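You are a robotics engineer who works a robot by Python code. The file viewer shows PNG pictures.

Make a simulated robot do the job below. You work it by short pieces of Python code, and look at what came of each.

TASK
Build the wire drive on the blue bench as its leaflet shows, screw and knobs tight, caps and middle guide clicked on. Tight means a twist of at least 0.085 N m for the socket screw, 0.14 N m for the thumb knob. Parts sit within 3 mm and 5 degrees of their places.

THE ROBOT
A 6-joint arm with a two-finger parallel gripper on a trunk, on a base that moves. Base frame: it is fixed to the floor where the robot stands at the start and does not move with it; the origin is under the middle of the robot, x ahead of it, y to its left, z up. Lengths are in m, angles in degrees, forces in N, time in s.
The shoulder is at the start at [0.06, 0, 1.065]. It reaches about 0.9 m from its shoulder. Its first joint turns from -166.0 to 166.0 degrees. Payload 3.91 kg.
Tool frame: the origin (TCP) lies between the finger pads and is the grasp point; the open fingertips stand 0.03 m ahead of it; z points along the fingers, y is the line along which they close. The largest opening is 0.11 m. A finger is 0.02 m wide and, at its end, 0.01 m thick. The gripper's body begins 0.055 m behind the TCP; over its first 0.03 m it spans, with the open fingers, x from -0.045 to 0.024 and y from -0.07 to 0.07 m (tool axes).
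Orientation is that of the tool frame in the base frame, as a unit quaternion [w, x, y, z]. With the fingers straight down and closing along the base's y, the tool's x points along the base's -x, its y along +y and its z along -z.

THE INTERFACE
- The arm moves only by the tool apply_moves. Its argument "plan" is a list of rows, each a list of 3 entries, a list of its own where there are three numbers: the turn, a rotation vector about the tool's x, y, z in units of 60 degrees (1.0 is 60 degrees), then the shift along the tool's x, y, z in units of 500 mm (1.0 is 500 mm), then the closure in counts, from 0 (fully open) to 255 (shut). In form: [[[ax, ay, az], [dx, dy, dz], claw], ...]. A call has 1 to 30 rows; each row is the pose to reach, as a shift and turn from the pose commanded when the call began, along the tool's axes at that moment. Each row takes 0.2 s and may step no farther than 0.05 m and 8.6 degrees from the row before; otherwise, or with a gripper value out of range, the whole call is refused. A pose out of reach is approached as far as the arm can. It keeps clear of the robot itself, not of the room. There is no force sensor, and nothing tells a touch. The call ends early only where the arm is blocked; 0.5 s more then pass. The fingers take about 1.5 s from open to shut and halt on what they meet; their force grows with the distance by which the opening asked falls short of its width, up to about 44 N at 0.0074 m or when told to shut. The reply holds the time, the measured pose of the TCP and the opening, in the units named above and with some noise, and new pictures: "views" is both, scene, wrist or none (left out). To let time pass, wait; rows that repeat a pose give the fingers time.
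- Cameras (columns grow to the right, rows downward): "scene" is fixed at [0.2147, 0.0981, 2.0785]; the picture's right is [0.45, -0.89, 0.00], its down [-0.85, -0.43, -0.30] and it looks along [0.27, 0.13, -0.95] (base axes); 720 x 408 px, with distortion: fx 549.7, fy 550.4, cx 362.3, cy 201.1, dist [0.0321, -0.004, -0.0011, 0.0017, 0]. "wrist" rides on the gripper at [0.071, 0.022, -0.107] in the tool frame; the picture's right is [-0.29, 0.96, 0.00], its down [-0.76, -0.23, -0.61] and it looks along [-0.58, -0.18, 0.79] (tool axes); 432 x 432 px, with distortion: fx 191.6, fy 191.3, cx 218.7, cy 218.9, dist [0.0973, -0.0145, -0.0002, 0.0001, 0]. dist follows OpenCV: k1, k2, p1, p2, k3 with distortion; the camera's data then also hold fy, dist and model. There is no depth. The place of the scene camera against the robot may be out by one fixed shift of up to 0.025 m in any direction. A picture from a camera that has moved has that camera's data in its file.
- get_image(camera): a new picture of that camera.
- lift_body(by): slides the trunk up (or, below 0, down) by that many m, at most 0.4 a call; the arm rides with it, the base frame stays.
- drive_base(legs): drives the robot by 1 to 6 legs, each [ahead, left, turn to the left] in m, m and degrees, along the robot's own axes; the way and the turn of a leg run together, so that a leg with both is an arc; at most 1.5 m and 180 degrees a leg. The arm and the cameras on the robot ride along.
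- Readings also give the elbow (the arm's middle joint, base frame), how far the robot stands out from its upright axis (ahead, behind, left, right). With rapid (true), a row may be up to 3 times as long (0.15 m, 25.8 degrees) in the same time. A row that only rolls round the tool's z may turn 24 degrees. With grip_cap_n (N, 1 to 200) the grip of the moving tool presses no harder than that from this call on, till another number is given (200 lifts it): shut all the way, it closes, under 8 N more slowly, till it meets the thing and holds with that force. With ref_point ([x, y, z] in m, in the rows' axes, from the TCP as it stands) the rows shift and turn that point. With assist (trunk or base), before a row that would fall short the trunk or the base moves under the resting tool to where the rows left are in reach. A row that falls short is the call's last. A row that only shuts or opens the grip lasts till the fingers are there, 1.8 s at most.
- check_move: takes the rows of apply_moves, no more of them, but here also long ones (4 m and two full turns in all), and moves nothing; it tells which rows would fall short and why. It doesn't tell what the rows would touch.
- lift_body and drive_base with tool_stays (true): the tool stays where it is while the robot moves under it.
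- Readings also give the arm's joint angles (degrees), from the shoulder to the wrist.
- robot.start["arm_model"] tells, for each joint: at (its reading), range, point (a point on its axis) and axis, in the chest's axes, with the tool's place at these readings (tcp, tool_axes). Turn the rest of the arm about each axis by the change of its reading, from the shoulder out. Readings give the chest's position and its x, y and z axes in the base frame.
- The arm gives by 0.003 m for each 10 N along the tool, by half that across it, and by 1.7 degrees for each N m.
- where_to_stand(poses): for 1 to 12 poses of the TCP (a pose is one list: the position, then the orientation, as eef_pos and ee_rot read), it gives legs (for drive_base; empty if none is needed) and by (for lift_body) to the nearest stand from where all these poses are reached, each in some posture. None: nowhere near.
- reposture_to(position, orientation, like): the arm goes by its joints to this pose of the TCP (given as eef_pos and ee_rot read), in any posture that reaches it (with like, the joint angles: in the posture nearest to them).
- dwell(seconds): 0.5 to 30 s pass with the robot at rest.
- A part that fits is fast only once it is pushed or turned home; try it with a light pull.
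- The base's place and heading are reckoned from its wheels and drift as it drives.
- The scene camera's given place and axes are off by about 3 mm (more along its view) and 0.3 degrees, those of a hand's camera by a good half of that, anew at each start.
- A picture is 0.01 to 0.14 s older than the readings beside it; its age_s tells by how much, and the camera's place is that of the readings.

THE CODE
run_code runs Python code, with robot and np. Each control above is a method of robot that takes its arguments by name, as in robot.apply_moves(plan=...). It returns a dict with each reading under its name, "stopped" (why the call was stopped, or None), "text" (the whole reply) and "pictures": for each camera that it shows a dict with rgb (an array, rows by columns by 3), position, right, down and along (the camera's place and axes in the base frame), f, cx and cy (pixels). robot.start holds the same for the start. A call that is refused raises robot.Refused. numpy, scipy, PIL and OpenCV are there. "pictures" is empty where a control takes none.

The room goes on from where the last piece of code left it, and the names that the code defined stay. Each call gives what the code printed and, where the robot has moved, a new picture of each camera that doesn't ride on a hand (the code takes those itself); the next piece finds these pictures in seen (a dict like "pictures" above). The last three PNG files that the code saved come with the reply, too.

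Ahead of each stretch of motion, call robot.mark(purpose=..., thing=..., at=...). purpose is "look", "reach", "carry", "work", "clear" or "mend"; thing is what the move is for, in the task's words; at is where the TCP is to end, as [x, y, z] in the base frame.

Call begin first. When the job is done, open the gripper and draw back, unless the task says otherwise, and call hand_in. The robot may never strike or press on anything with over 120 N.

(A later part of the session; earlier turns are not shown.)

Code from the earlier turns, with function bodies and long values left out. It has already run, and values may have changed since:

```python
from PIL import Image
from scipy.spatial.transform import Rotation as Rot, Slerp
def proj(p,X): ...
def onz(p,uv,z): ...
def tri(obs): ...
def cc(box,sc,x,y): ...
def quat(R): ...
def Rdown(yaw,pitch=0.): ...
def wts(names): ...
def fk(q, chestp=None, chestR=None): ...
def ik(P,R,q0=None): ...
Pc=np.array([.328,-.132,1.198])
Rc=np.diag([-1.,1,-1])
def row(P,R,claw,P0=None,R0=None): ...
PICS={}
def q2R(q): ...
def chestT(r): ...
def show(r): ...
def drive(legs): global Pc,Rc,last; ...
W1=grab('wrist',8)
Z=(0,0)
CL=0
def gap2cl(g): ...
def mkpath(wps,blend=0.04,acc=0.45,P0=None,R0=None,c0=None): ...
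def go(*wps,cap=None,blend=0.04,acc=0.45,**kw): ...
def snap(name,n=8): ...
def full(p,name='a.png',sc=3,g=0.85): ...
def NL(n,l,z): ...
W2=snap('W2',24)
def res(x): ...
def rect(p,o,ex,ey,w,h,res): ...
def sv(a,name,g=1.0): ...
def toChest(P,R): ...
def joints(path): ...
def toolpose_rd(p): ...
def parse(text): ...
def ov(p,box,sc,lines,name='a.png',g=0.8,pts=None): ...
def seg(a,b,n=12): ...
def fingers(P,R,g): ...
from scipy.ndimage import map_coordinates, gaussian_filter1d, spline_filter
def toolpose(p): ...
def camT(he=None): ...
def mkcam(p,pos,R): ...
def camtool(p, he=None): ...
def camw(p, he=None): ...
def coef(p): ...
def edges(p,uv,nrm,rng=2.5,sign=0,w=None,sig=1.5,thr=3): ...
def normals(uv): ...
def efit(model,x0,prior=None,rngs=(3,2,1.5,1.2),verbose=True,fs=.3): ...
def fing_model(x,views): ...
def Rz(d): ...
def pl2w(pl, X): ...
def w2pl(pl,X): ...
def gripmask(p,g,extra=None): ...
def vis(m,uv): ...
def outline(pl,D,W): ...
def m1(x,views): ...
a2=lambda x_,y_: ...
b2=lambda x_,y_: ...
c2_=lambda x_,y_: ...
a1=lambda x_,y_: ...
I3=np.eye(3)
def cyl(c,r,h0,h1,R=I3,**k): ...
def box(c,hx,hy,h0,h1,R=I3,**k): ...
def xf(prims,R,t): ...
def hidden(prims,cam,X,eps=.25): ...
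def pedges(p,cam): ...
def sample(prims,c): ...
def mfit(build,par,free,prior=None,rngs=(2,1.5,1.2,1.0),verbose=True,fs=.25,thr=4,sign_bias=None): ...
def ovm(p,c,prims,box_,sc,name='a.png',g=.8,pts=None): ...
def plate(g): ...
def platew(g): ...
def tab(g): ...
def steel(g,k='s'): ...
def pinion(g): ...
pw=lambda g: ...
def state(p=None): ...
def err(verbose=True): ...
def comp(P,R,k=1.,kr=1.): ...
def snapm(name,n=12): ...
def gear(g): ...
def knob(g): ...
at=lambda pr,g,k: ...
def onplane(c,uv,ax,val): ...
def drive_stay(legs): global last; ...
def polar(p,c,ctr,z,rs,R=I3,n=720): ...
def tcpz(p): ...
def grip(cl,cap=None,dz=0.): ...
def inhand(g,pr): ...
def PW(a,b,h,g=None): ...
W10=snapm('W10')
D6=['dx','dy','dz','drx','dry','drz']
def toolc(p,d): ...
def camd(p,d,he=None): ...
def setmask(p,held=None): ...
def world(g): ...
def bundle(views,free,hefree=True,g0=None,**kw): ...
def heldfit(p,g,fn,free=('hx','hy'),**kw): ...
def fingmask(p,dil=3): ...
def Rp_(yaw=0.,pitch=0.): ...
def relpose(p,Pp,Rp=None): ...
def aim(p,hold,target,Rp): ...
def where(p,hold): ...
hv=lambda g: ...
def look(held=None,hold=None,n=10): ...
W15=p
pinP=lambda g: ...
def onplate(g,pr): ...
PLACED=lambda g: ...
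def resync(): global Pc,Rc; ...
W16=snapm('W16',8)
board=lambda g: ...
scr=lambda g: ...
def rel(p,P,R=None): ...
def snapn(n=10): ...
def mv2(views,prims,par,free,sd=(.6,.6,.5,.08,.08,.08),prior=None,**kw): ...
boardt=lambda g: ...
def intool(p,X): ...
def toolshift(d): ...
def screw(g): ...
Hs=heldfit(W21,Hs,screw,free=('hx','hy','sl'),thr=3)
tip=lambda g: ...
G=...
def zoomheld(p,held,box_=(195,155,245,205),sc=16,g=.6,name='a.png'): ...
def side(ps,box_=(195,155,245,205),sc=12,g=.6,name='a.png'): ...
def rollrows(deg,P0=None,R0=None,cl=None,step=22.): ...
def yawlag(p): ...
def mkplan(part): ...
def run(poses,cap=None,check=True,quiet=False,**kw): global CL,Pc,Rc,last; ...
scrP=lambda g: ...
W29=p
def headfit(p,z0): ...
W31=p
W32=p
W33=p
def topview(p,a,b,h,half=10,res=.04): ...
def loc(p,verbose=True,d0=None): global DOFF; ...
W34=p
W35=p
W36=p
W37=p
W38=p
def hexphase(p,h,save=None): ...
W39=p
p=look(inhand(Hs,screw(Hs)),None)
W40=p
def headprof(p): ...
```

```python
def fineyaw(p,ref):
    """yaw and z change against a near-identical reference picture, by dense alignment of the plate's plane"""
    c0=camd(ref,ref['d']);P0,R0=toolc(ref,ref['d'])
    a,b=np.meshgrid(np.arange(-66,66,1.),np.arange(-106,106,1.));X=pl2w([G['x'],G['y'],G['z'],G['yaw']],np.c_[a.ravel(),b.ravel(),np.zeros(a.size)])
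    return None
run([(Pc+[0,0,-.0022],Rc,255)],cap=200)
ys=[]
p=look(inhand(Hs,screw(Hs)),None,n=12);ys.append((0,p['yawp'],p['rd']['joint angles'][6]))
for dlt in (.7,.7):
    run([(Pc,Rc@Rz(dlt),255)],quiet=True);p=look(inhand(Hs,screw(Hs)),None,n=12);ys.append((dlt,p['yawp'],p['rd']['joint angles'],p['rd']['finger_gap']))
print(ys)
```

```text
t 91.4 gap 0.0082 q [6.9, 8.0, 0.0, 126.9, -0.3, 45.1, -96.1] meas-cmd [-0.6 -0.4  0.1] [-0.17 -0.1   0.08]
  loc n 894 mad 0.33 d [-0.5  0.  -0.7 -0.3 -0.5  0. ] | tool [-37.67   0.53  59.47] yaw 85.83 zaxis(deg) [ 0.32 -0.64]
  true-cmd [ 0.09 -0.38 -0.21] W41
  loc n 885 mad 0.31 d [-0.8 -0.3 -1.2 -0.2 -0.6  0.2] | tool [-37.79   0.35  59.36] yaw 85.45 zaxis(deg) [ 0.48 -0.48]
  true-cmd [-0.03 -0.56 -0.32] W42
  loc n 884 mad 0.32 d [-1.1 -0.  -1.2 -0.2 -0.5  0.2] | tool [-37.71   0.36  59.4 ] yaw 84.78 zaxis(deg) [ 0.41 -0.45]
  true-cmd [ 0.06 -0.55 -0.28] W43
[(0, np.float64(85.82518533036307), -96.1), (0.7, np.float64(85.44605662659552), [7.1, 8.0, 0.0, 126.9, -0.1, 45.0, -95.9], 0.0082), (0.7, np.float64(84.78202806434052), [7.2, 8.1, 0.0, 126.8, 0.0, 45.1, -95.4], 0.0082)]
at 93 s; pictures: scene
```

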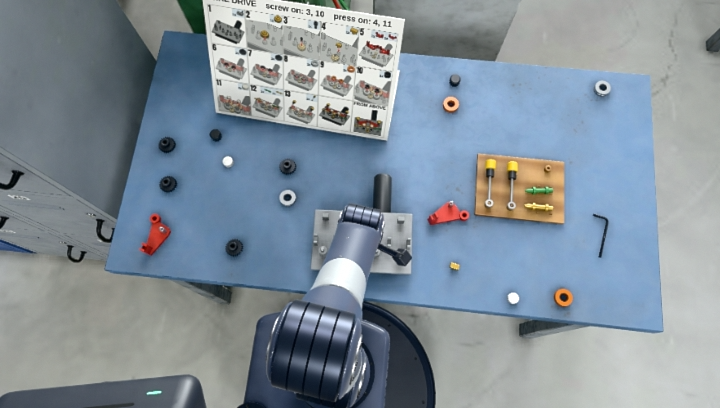

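```python
W43=p
robot.mark(purpose='clear',thing='socket screw',at=[float(v) for v in Pc+[0,0,.05]])
run([(Pc,Rc,gap2cl(.02))])
p=look(None,None,n=12);yawlag(p);W44=p
print(W43['yawp'],W44['yawp'])
side([W43,W44],box_=(170,140,270,220),sc=8)
```

```text
t 93.1 gap 0.0192 q [7.3, 8.2, 0.0, 126.8, 0.0, 45.1, -95.4] meas-cmd [ 1.7 -1.7  0.6] [0.05 0.02 0.34]
  loc n 1009 mad 0.32 d [-1.3  0.9 -1.1 -0.3 -0.6  0. ] | tool [-37.74  -0.49  59.17] yaw 84.58 zaxis(deg) [ 0.41 -0.46]
  true-cmd [ 0.02 -1.4  -0.51] W44
  rot true-cmd [-0.4  -0.41  0.26] q6 -95.4
84.78202806434052 84.57601428480366
at 93 s; pictures: scene, a.png
```

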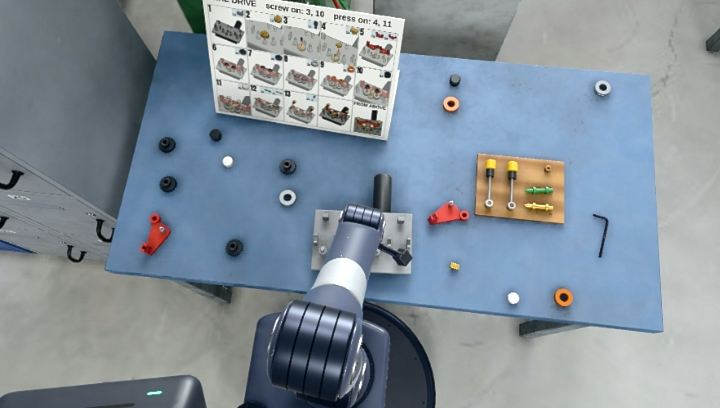

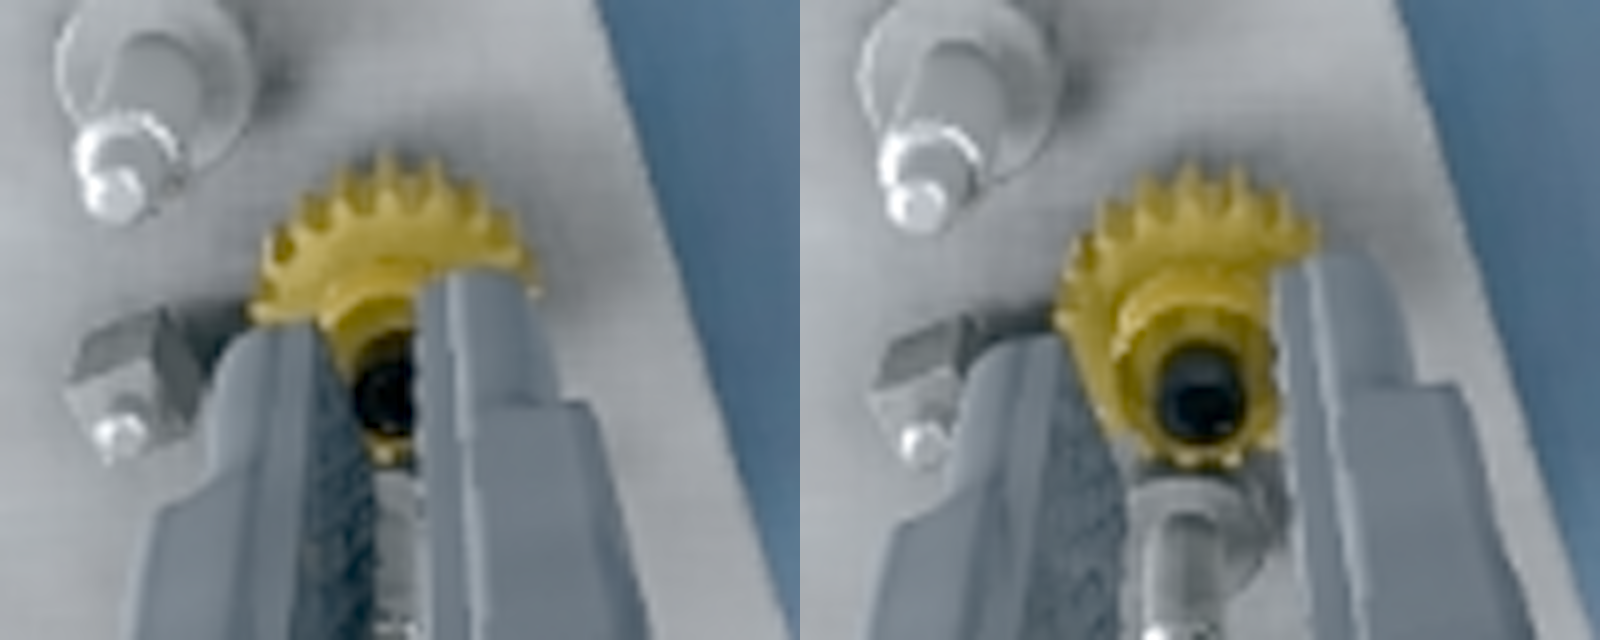

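```python
for q in (W36,W37,W38,W39,W43,W44): q['placed']=None
def hb(g,vs): return [(dict(q,gm=fingmask(q,5)),camd(q,q['d']),onplate(g,xf(screw(dict(Hs,sl=0.01,hh=g['hh'],hr_=g['hr_'])),I3,np.array([g['sa'],g['sb'],g['sz']]))[1:]+pinP(g))) for q in vs]
g=dict(G,sa=-37.7,sb=0.,sz=27.3,hh=6.,hr_=4.9)
for vs in ([W38,W44],[W36,W37,W38,W43,W44]):
    g2=mfit(lambda g:hb(g,vs),g,['sa','sb','sz','hh','hr_','pa','pb','ph2','phr'],thr=3,rngs=(1.5,1.2,1,1))
Image.fromarray(np.hstack([ovm(*t,(200,165,240,210),14,None,g=.55) for t in hb(g2,[W36,W38,W44])])).save('a.png')
```

```text
n 276 mad 0.130 sa=-37.77(0.06) sb=0.10(0.10) sz=27.32(0.29) hh=4.88(0.31) hr_=4.87(0.05) pa=-37.75(0.08) pb=0.20(0.10) ph2=19.59(0.21) phr=8.85(0.06)
n 396 mad 0.134 sa=-37.74(0.06) sb=0.12(0.07) sz=26.81(35.36) hh=5.50(35.36) hr_=4.81(0.05) pa=-37.72(0.06) pb=0.11(0.08) ph2=19.68(0.16) phr=8.81(0.05)
at 93 s; pictures: a.png
```

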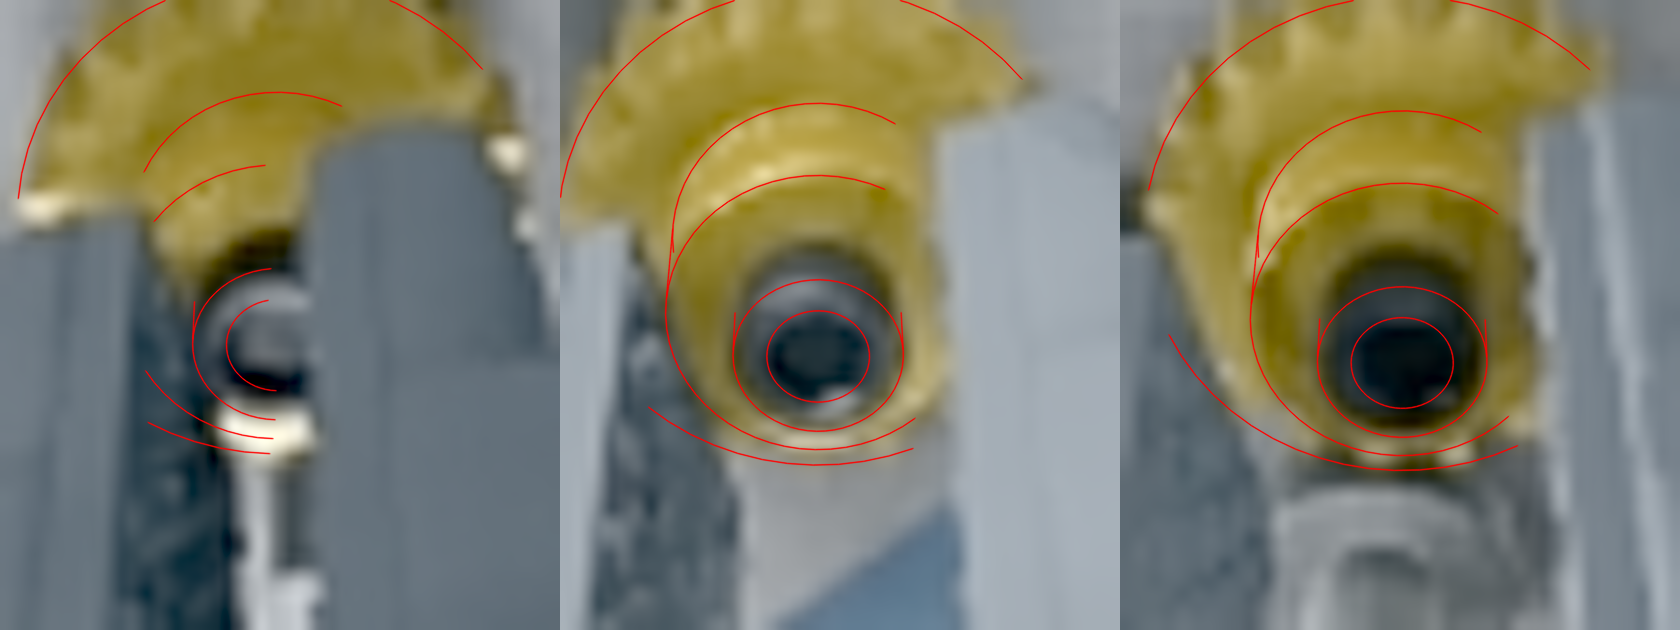

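```python
def topfit(q,z0):
    pr=lambda g:[cyl((-37.74,g['sb']),4.85,20,g['zt_'],use='t',n=50),cyl((-37.74,g['sb']),2.9,20,g['zt_'],hole=1,n=40)]
    g=mfit(lambda g:[(dict(q,gm=fingmask(q,3)),camd(q,q['d']),onplate(g,pr(g)))],dict(G,sb=.1,zt_=z0),['zt_'],thr=2,rngs=(1.5,1.2,1,1),verbose=False)
    return g['zt_'],ovm(dict(q,gm=fingmask(q,3)),camd(q,q['d']),onplate(g,pr(g)+pinP(g)),(204,172,236,208),11,None,g=.5)
ims=[]
for q,z0 in ((W29,36),(W31,35.2),(W33,34.3),(W35,33.2),(W38,32.4)):
    z,im_=topfit(q,z0);ims.append(im_);print(round(z,2),end=' ')
print()
im2=[]
for k,z0 in (('W28',36),('W30',35.2),('W32',34.3),('W34',33.4),('W37',32.4)):
    q=PICS[k];z,im_=topfit(q,z0);im2.append(im_);print(k,round(z,2),'in tool',round(q['Pp'][2]-z,2),end='; ')
Image.fromarray(np.vstack([np.hstack(ims),np.hstack(im2)])).save('a.png')
```

```text
35.8 34.87 34.02 32.75 32.32 
W28 35.9 in tool 25.67; W30 34.75 in tool 23.8; W32 33.74 in tool 24.79; W34 32.98 in tool 25.2; W37 32.11 in tool 27.45;
at 93 s; pictures: a.png
```

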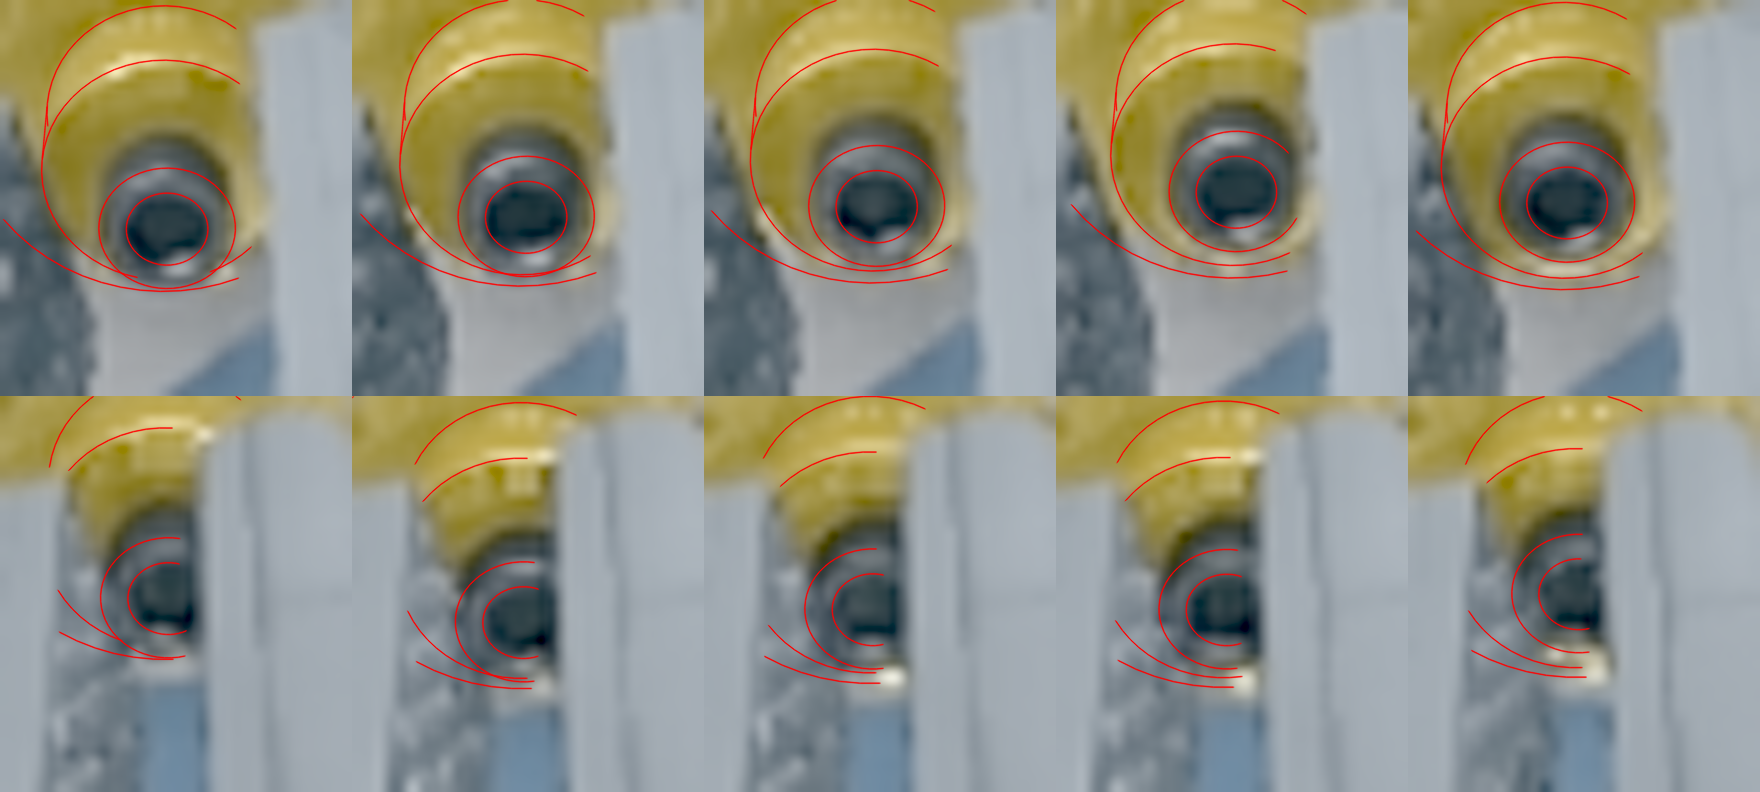

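```python
def ring(a,b,r,h,n=90):
    th=np.linspace(0,2*np.pi,n);return pl2w([G['x'],G['y'],G['z'],G['yaw']],np.c_[a+r*np.cos(th),b+r*np.sin(th),np.full(n,h)])
loc(W16,d0=W16['d'])
c=camd(W16,W16['d'])
a=ov(W16,(335,100,400,158),15,[(proj(c,ring(-37.7,.2,15.75,8)),(255,0,0)),(proj(c,ring(-37.7,.2,15.75,18)),(0,255,0))],None,.8)
b=ov(W16,(335,100,400,158),15,[],None,.8)
Image.fromarray(np.hstack([a,b])).save('a.png')
c=camd(W44,W44['d'])
a=ov(W44,(195,150,245,205),15,[(proj(c,ring(-37.7,.2,15.75,8)),(255,0,0)),(proj(c,ring(-37.7,.2,15.75,18)),(0,255,0))],None,.8)
c=camd(W15,W15['d'])
b=ov(W15,(195,135,245,190),15,[(proj(c,ring(-37.7,.2,15.75,8)),(255,0,0)),(proj(c,ring(-37.7,.2,15.75,18)),(0,255,0))],None,.8)
Image.fromarray(np.hstack([a,b])).save('b.png')
```

```text
loc n 942 mad 0.22 d [ 0.8 -0.4  0.5 -0.2 -0.1  0.2] | tool [ -46.88 -129.53   96.14] yaw 0.44 zaxis(deg) [ 0.4  -0.33]
at 93 s; pictures: a.png, b.png
```

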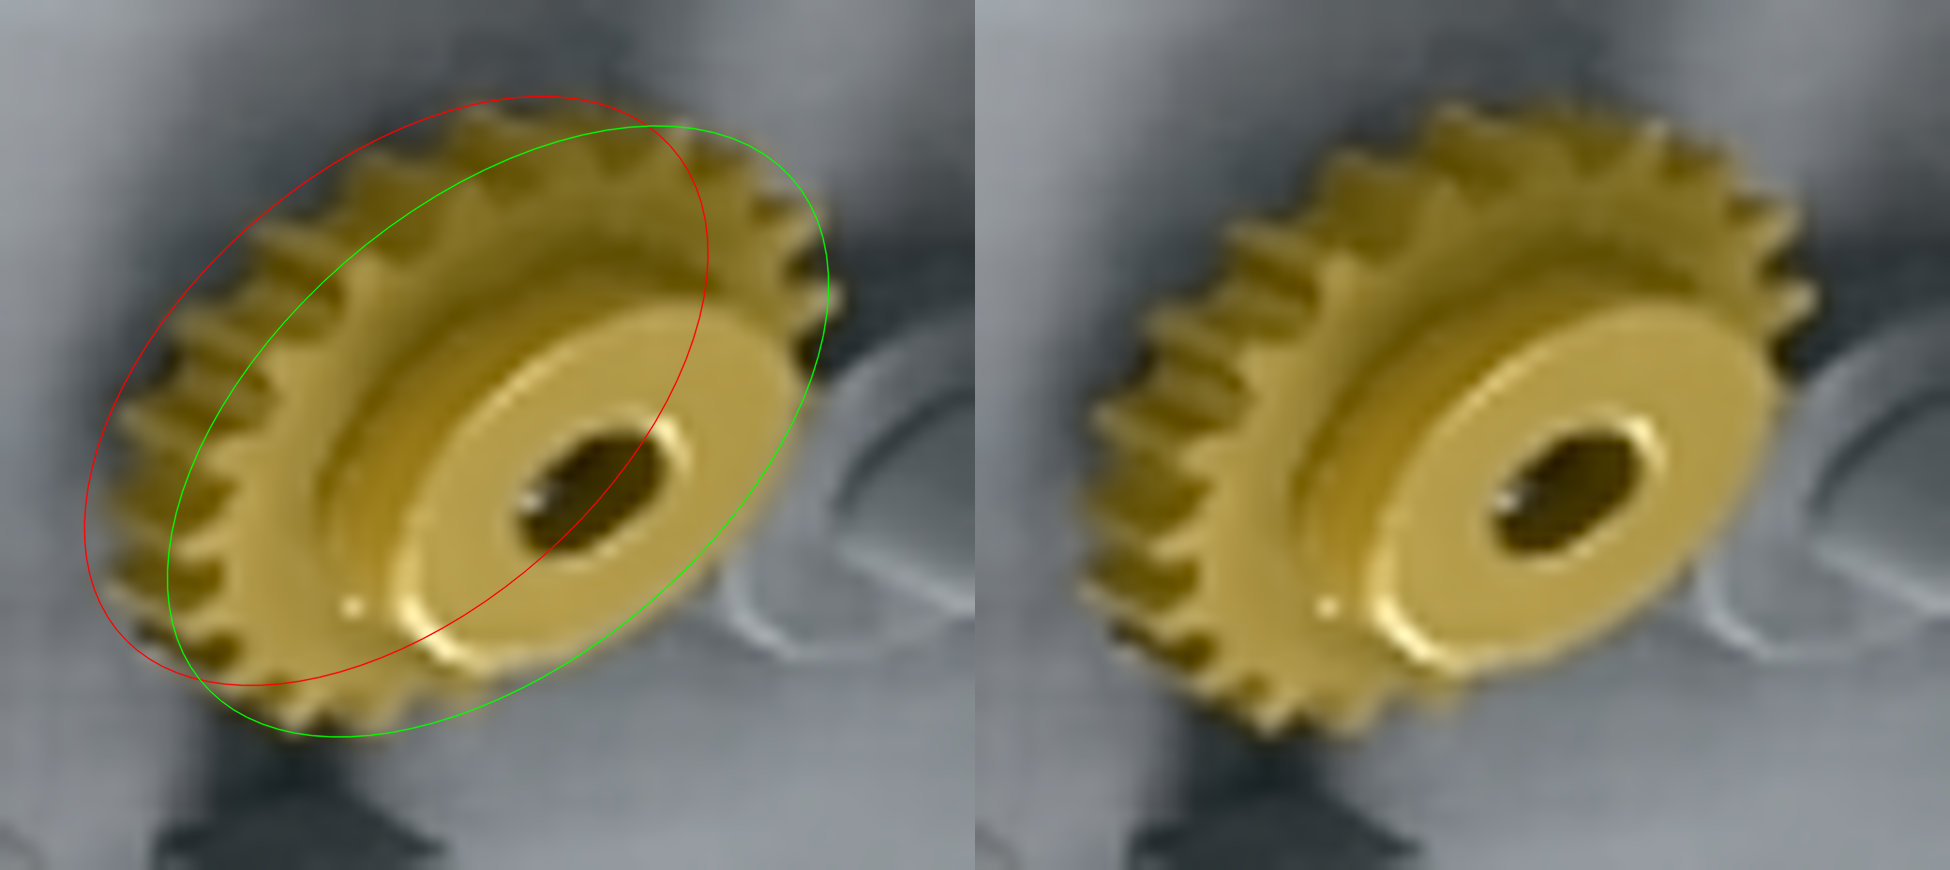

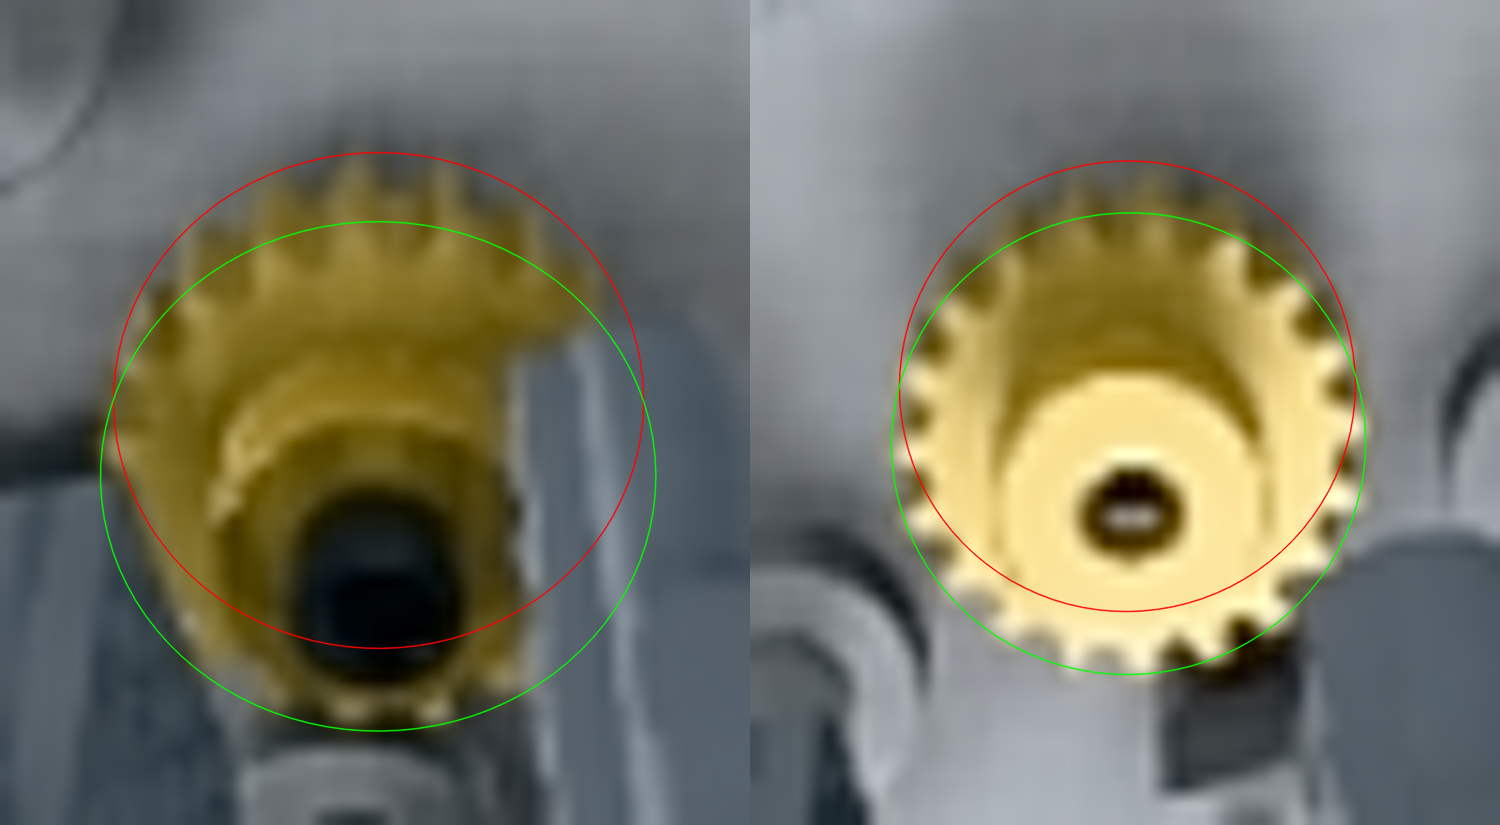

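```python
print(topfit(W44,32.1)[0])
robot.mark(purpose='work',thing='socket screw',at=[float(v) for v in Pc])
P=Pc+Rz(G['yaw'])@np.array([0,.5,-.4])/1000
run([(P,Rc,CL),(P,Rc,255)],cap=200)
run(rollrows(125,cl=255))
p=look(inhand(Hs,screw(Hs)),None);yawlag(p);W45=p;print(topfit(p,32)[0])
run(rollrows(130,cl=255))
p=look(inhand(Hs,screw(Hs)),None);yawlag(p);W46=p;z,im_=topfit(p,31.7);print(z)
Image.fromarray(np.hstack([topfit(W34,33)[1],topfit(W37,32.1)[1],im_])).resize((1584,594),Image.BICUBIC).save('a.png')
```

```text
32.119884624888726
t 93.8 gap 0.0089 q [7.0, 8.2, 0.0, 127.0, -0.1, 44.7, -95.0] meas-cmd [-0.   0.9 -0.3] [-0.02 -0.07  0.34]
t 95.6 gap 0.0088 q [6.8, 8.4, 0.0, 126.8, -0.5, 45.1, 30.4] meas-cmd [0.3 0.6 0.1] [-0.27  0.19  0.32]
  loc n 771 mad 0.28 d [ 1.  -0.9 -1.6  0.2  0.1  0.3] | tool [-37.41  -0.25  58.47] yaw -40.01 zaxis(deg) [-0.16 -0.09]
  true-cmd [ 0.35 -1.67 -0.81] W45
  rot true-cmd [-0.03  0.16  0.67] q6 30.4
32.289934763938305
t 97.3 gap 0.0077 q [7.1, 8.2, 0.0, 126.8, 0.1, 45.0, 160.1] meas-cmd [1.1 0.1 1.7] [ 0.05  0.02 -0.12]
  loc n 1340 mad 0.29 d [-0.  -0.8 -0.4  0.2  0.2  0.3] | tool [-37.16   0.03  59.55] yaw -170.48 zaxis(deg) [-0.1   0.32]
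  true-cmd [ 0.61 -1.38  0.27] W46
  rot true-cmd [0.37 0.1  0.2 ] q6 160.1
32.38357938701565
at 97 s; pictures: scene, a.png
```

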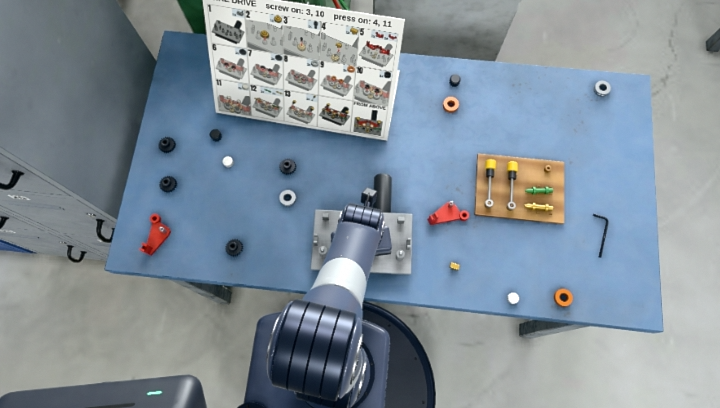

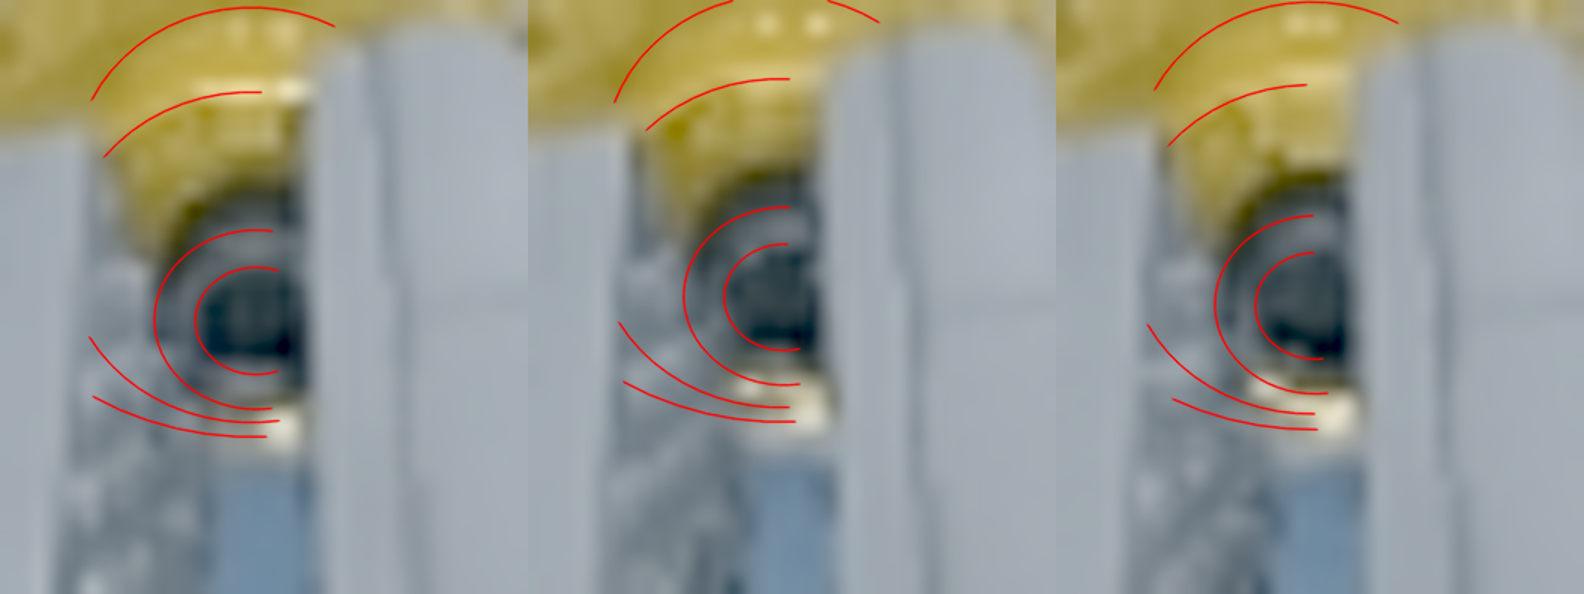

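```python
G.update(sa=-37.74,sb=.1,sz=26.2,pa=-37.72,pb=.2,ph2=19.6,phr=9.0)
scrP=lambda g:[cyl((g['sa'],g['sb']),4.85,27.6,32.2),cyl((g['sa'],g['sb']),2.9,27.6,32.2,hole=1,wt=.3)]
PLACED=lambda g:[q for q in pinP(g) if not q.get('hole')]+scrP(g)
def midg(g): return [cyl((0,0),g['mr'],0,g['mh1'],n=30),box((0,0),g['mw'],g['ml'],g['mh1'],g['mh2'],n=8,ns=5)]
def atw(pr,g,k): return xf(pr,Rz(g.get(k+'yaw',0.)),np.array([g[k+'x'],g[k+'y'],g['zt']]))
X,r_=tri([(camd(W2,W2['d']),c2_(222,408)),(camd(W16,W16['d']),cc(Z,4,655,683))]);print(X,r_)
Mg=dict(mx=X[0]*1000,my=X[1]*1000,myaw=10.,zt=860.5,mr=5.,mh1=6.,mh2=X[2]*1000-860.5,mw=5.5,ml=10.5)
vs=[W2,W10,W16]
Mg=mfit(lambda g:[(p,camd(p,p['d']),atw(midg(g),g,'m')) for p in vs],Mg,['mx','my','myaw','mr','mh1','mh2','mw','ml'],thr=3,rngs=(2.5,2,1.5,1))
def around(p,c,X,hw,hh=None):
    u=proj(c,np.asarray(X)/1000);hh=hh or hw;x0=int(np.clip(u[0]-hw,0,432-2*hw));y0=int(np.clip(u[1]-hh,0,432-2*hh));return (x0,y0,x0+2*hw,y0+2*hh)
Image.fromarray(np.hstack([ovm(p,camd(p,p['d']),atw(midg(Mg),Mg,'m'),around(p,camd(p,p['d']),[Mg['mx'],Mg['my'],870],18),16,None) for p in vs])).save('a.png')
```

```text
[0.5117 0.0318 0.873 ] [array([-0.0143, -0.0452]), array([0.0081, 0.0454])]
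n 237 mad 0.123 mx=511.99(0.18) my=31.63(0.17) myaw=10.23(0.70) mr=6.12(0.16) mh1=3.70(0.35) mh2=12.10(0.29) mw=5.57(0.09) ml=9.88(0.09)
at 97 s; pictures: a.png
```

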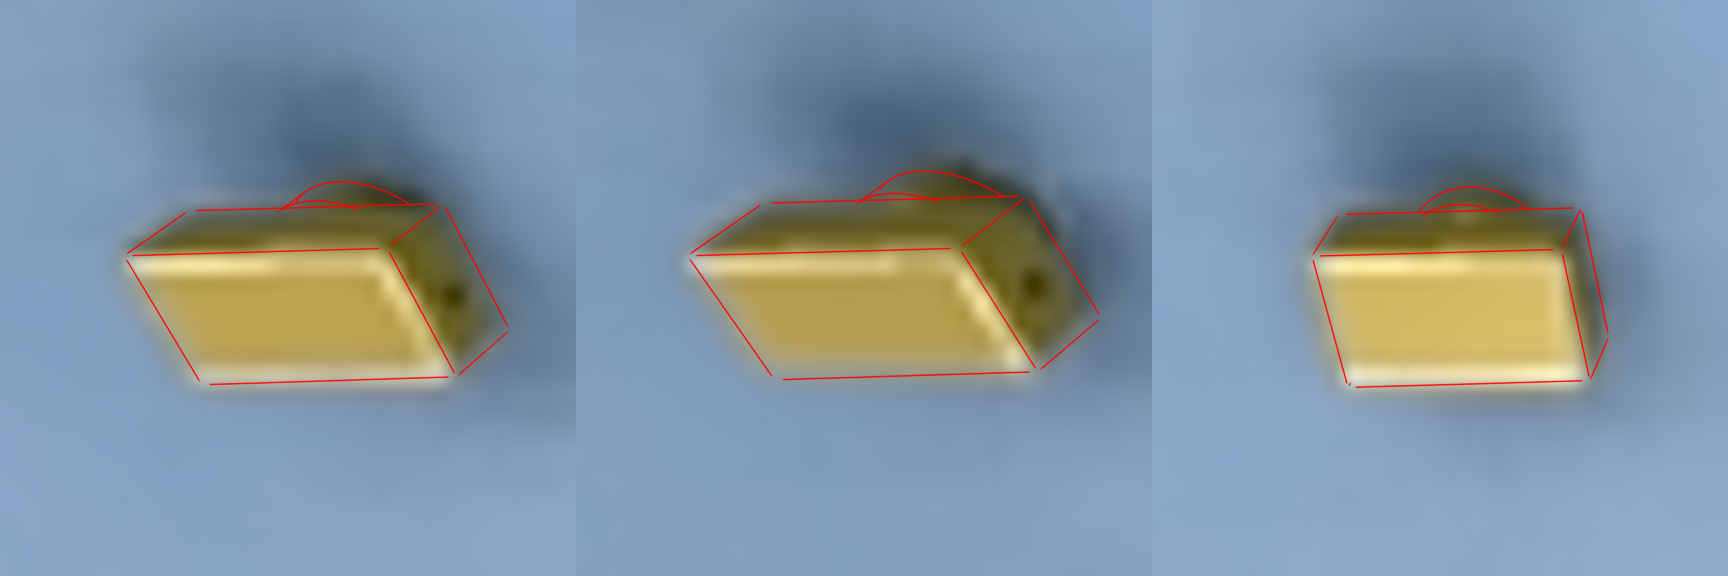

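```python
robot.mark(purpose='clear',thing='socket screw',at=[float(v) for v in Pc+[0,0,.04]])
run([(Pc,Rc,gap2cl(.02))],quiet=True)
robot.mark(purpose='reach',thing='middle guide',at=[.512,.0316,.894])
yw=np.degrees(np.arctan2(-Rc[1,0],-Rc[0,0]));print(yw)
go(dict(P=Pc+[0,0,.045],R=Rdown(yw+12),b=.025,v=.03),dict(P=[.505,.05,1.0],R=Rdown(-25),cl=gap2cl(.034),b=.05),dict(P=[.512,.0316,.95],R=Rdown(10.2),b=.02),dict(P=[.512,.0316,.922],v=.02))
p=snapn();W47=p;full(p,sc=4)
```

```text
-146.53031932374296
t 102.9 gap 0.033 q [43.5, 28.4, 0.0, 110.3, 0.1, 41.5, -33.2] meas-cmd [ 0.8 -1.   0. ] [0.22 0.13 0.01]
  W47 [513.8  31.7 922.3]
at 103 s; pictures: scene, a.png
```

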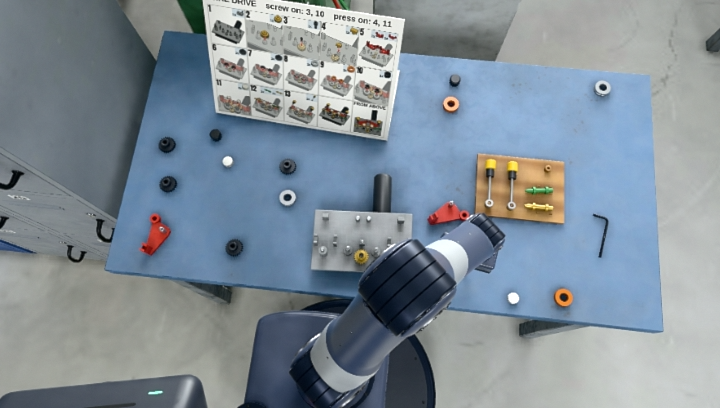

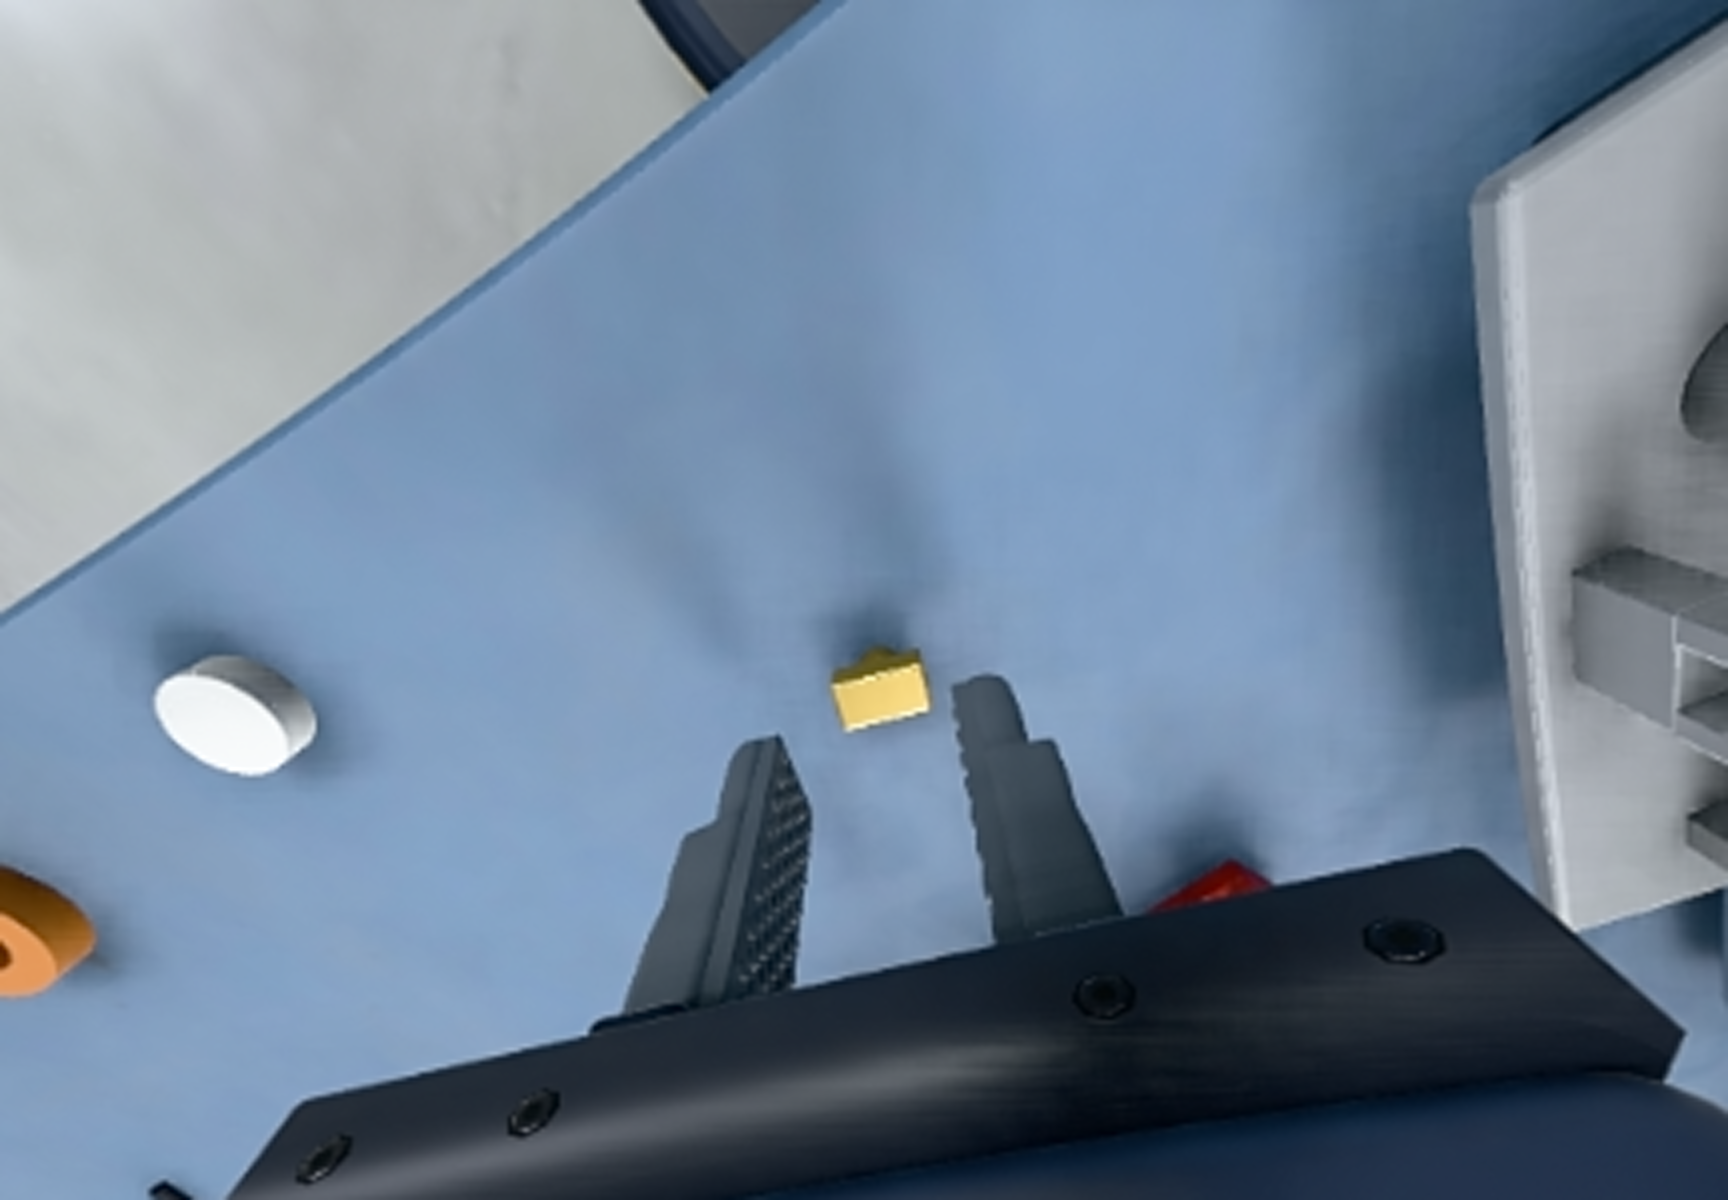

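```python
setmask(W47);loc(W47)
vs=[W2,W10,W16,W47]
Mg=mfit(lambda g:[(p,camd(p,p['d']),atw(midg(g),g,'m')) for p in vs],dict(Mg,mr=5.5),['mx','my','myaw','mr','zt','mh1','mh2','mw','ml'],thr=3,rngs=(2.5,2,1.5,1),prior=dict(mr=.3))
def capm(g): return [cyl((0,0),g['cr'],0,g['chh'],n=50)]
Cp=dict(cx=502.3,cy=-107.4,zt=860.,cr=12.,chh=11.)
X,r_=tri([(camd(W47,W47['d']),cc(Z,4,220,726)),(camd(W16,W16['d']),cc(Z,4,138,585))]);print(X,r_);Cp.update(cx=X[0]*1000,cy=X[1]*1000,chh=X[2]*1000-860)
Cp=mfit(lambda g:[(p,camd(p,p['d']),atw(capm(g),g,'c')) for p in (W1,W16,W47)],Cp,['cx','cy','zt','cr','chh'],thr=3)
c=camd(W47,W47['d'])
Image.fromarray(np.hstack([ovm(W47,c,atw(midg(Mg),Mg,'m'),around(W47,c,[Mg['mx'],Mg['my'],870],24),16,None),ovm(W47,c,atw(capm(Cp),Cp,'c'),around(W47,c,[Cp['cx'],Cp['cy'],868],24),16,None,g=1.3)])).save('a.png')
def intoold(p,X): Pt,Rt=toolc(p,p['d']);return Rt.T@(np.asarray(X,float)-Pt*1000)
print(intoold(W47,[Mg['mx'],Mg['my'],Mg['zt']+Mg['mh2']]))
```

```text
loc n 156 mad 0.29 d [ 0.9 -1.9  2.4 -0.3  0.3  0. ] | tool [ -36.48 -210.13   18.76] yaw -13.88 zaxis(deg) [-0.33 -0.03]
n 303 mad 0.175 mx=512.98(0.12) my=30.59(0.08) myaw=9.27(0.64) mr=5.73(0.13) zt=856.73(0.34) mh1=5.30(0.36) mh2=14.41(0.34) mw=5.58(0.08) ml=9.86(0.07)
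[ 0.4959 -0.0922  0.894 ] [array([ 0.3354, -1.0298]), array([-0.4203,  0.6674])]
n 167 mad 0.259 cx=495.84(0.36) cy=-92.14(0.74) zt=862.97(2.10) cr=11.38(0.07) chh=30.91(1.84)
[ 1.287   1.2784 53.5111]
at 103 s; pictures: a.png
```

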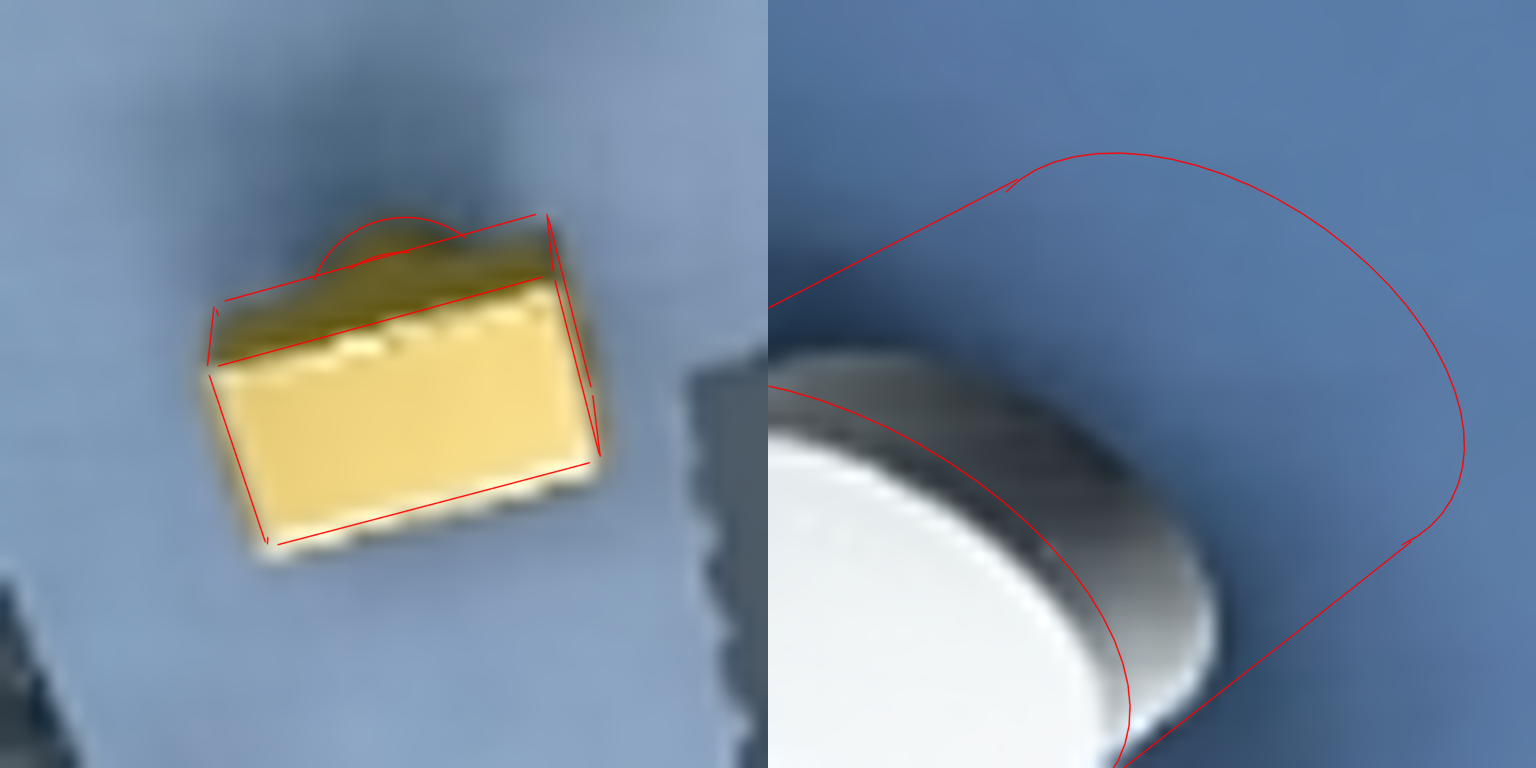

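```python
def multi(views,loose,prims,par,free,prior=None,sd=(.9,.9,.8,.12,.12,.12),**kw):
    """views: already located (p['d']); loose: views whose pose gets small freedom"""
    par=dict(par);fr=list(free);pri=dict(prior or {})
    for i,p in enumerate(loose):
        for j,k in enumerate(D6): par[k+str(i)]=0.;fr.append(k+str(i));pri[k+str(i)]=sd[j]
    def build(g): return [(p,camd(p,p['d']),prims(g)) for p in views]+[(p,camd(p,[g[k+str(i)] for k in D6]),prims(g)) for i,p in enumerate(loose)]
    g=mfit(build,par,fr,prior=pri,**kw)
    for i,p in enumerate(loose): p['d']=np.array([g[k+str(i)] for k in D6])
    return {k:v for k,v in g.items() if k[:-1] not in D6}
X=onz(camd(W16,W16['d']),cc(Z,4,138,585),.871)*1000
P0=dict(Mg,mx=512.,my=31.6,myaw=10.,zt=859.5,mr=5.5,mh1=5.,mh2=13.5,cx=X[0],cy=X[1],cr=12.,chh=11.5)
Mg=multi([W1,W2,W10,W16],[W47],lambda g:atw(midg(g),g,'m')+atw(capm(g),g,'c'),P0,['mx','my','myaw','mr','zt','mh1','mh2','mw','ml','cx','cy','cr','chh'],prior=dict(mr=.3),thr=3,rngs=(3,2.5,2,1.5,1))
c=camd(W47,W47['d'])
Image.fromarray(np.hstack([ovm(W47,c,atw(midg(Mg),Mg,'m'),around(W47,c,[Mg['mx'],Mg['my'],870],24),14,None),ovm(W47,c,atw(capm(Mg),Mg,'c'),around(W47,c,[Mg['cx'],Mg['cy'],866],24),14,None,g=1.3)])).save('a.png')
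print(intoold(W47,[Mg['mx'],Mg['my'],Mg['zt']+Mg['mh2']]))
```

```text
n 684 mad 0.147 mx=511.81(0.16) my=31.94(0.16) myaw=8.87(0.54) mr=5.88(0.12) zt=859.02(0.36) mh1=5.48(0.34) mh2=13.96(0.31) mw=5.54(0.06) ml=9.71(0.07) cx=505.63(0.17) cy=-110.77(0.31) cr=11.65(0.04) chh=11.06(0.15) dx0=0.92(0.20) dy0=-0.93(0.20) dz0=-0.15(0.33) drx0=0.02(0.10) dry0=-0.02(0.12) drz0=0.07(0.06)
[ 2.6953  1.6205 49.1435]
at 103 s; pictures: a.png
```

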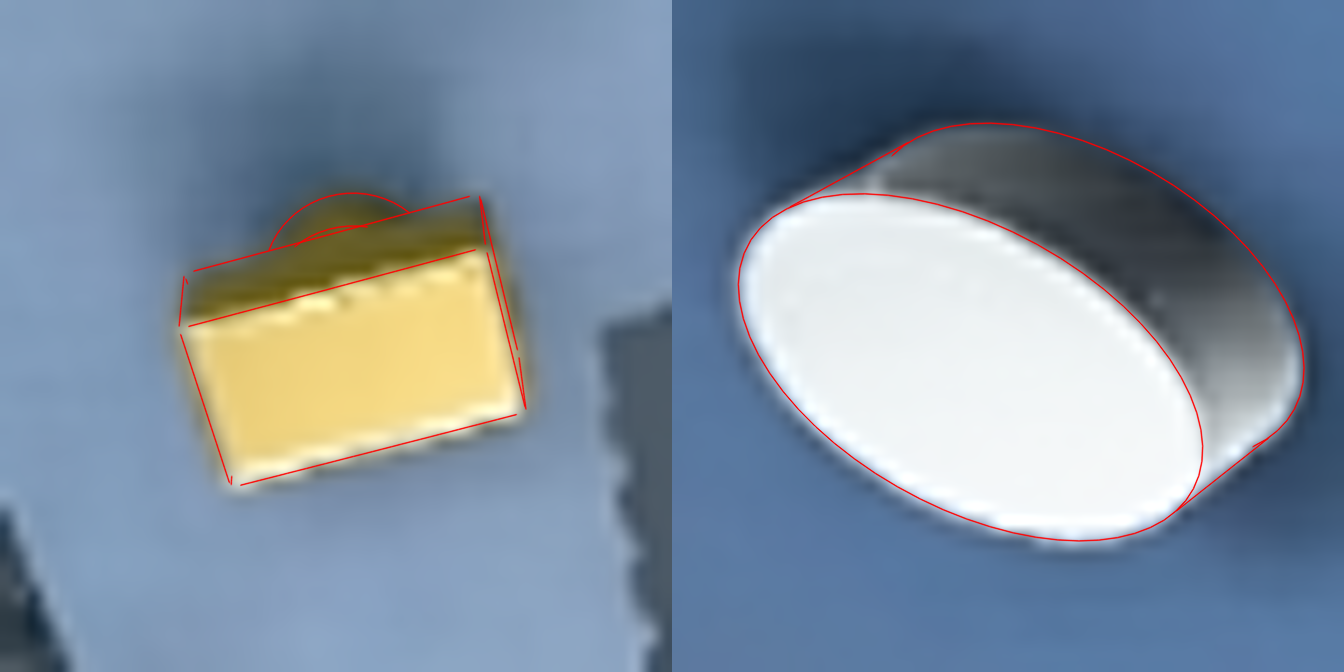

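```python
def reld(p,P,R=None):
    Pt,Rt=toolc(p,p['d']);return p['Pc']+np.asarray(P,float)-Pt,(p['Rc'] if R is None else R@Rt.T@p['Rc'])
P,R=reld(W47,np.array([Mg['mx'],Mg['my'],Mg['zt']+35])/1000,Rdown(9.2))
go(dict(P=P+[0,0,.012],R=R,cl=gap2cl(.029),v=.015,b=.005),dict(P=P,v=.01))
p=snapn();W48=p
Hm=dict(Mg,hx=0.,hy=0.,hz=35.,rx=0.,ry=0.,rz=0.)
def inhand(g,pr): return xf(pr,Rot.from_euler('xy',[g['rx'],g['ry']],degrees=True).as_matrix()@np.diag([-1.,1,-1])@Rz(g.get('rz',0.)),np.array([g['hx'],g['hy'],g['hz']]))
g=multi([W2,W10,W16,W47],[W48],lambda g:atw(midg(g),g,'m')+atw(capm(g),g,'c'),Mg,['mx','my','myaw','mh1','mh2','mw','ml'],thr=3,rngs=(3,2.5,2,1.5,1))
Mg=g;X=intoold(W48,[Mg['mx'],Mg['my'],Mg['zt']]);print('foot in tool',X)
c=camd(W48,W48['d']);ovm(W48,c,atw(midg(Mg),Mg,'m'),(185,160,265,220),14);
```

```text
t 104.0 gap 0.0288 q [43.5, 32.3, 0.0, 111.7, -0.2, 36.0, -32.1] meas-cmd [ 2.2 -1.2  1.4] [0.11 0.11 0.23]
  W48 [511.4  31.9 893.1]
n 675 mad 0.123 mx=511.80(0.08) my=31.97(0.07) myaw=8.32(0.45) mh1=5.53(0.21) mh2=13.98(0.15) mw=5.51(0.05) ml=9.66(0.05) dx0=0.42(0.16) dy0=-1.29(0.10) dz0=0.25(0.26) drx0=-0.06(0.09) dry0=-0.01(0.11) drz0=0.13(0.06)
foot in tool [-0.2732  1.421  34.3475]
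at 104 s; pictures: scene, a.png
```

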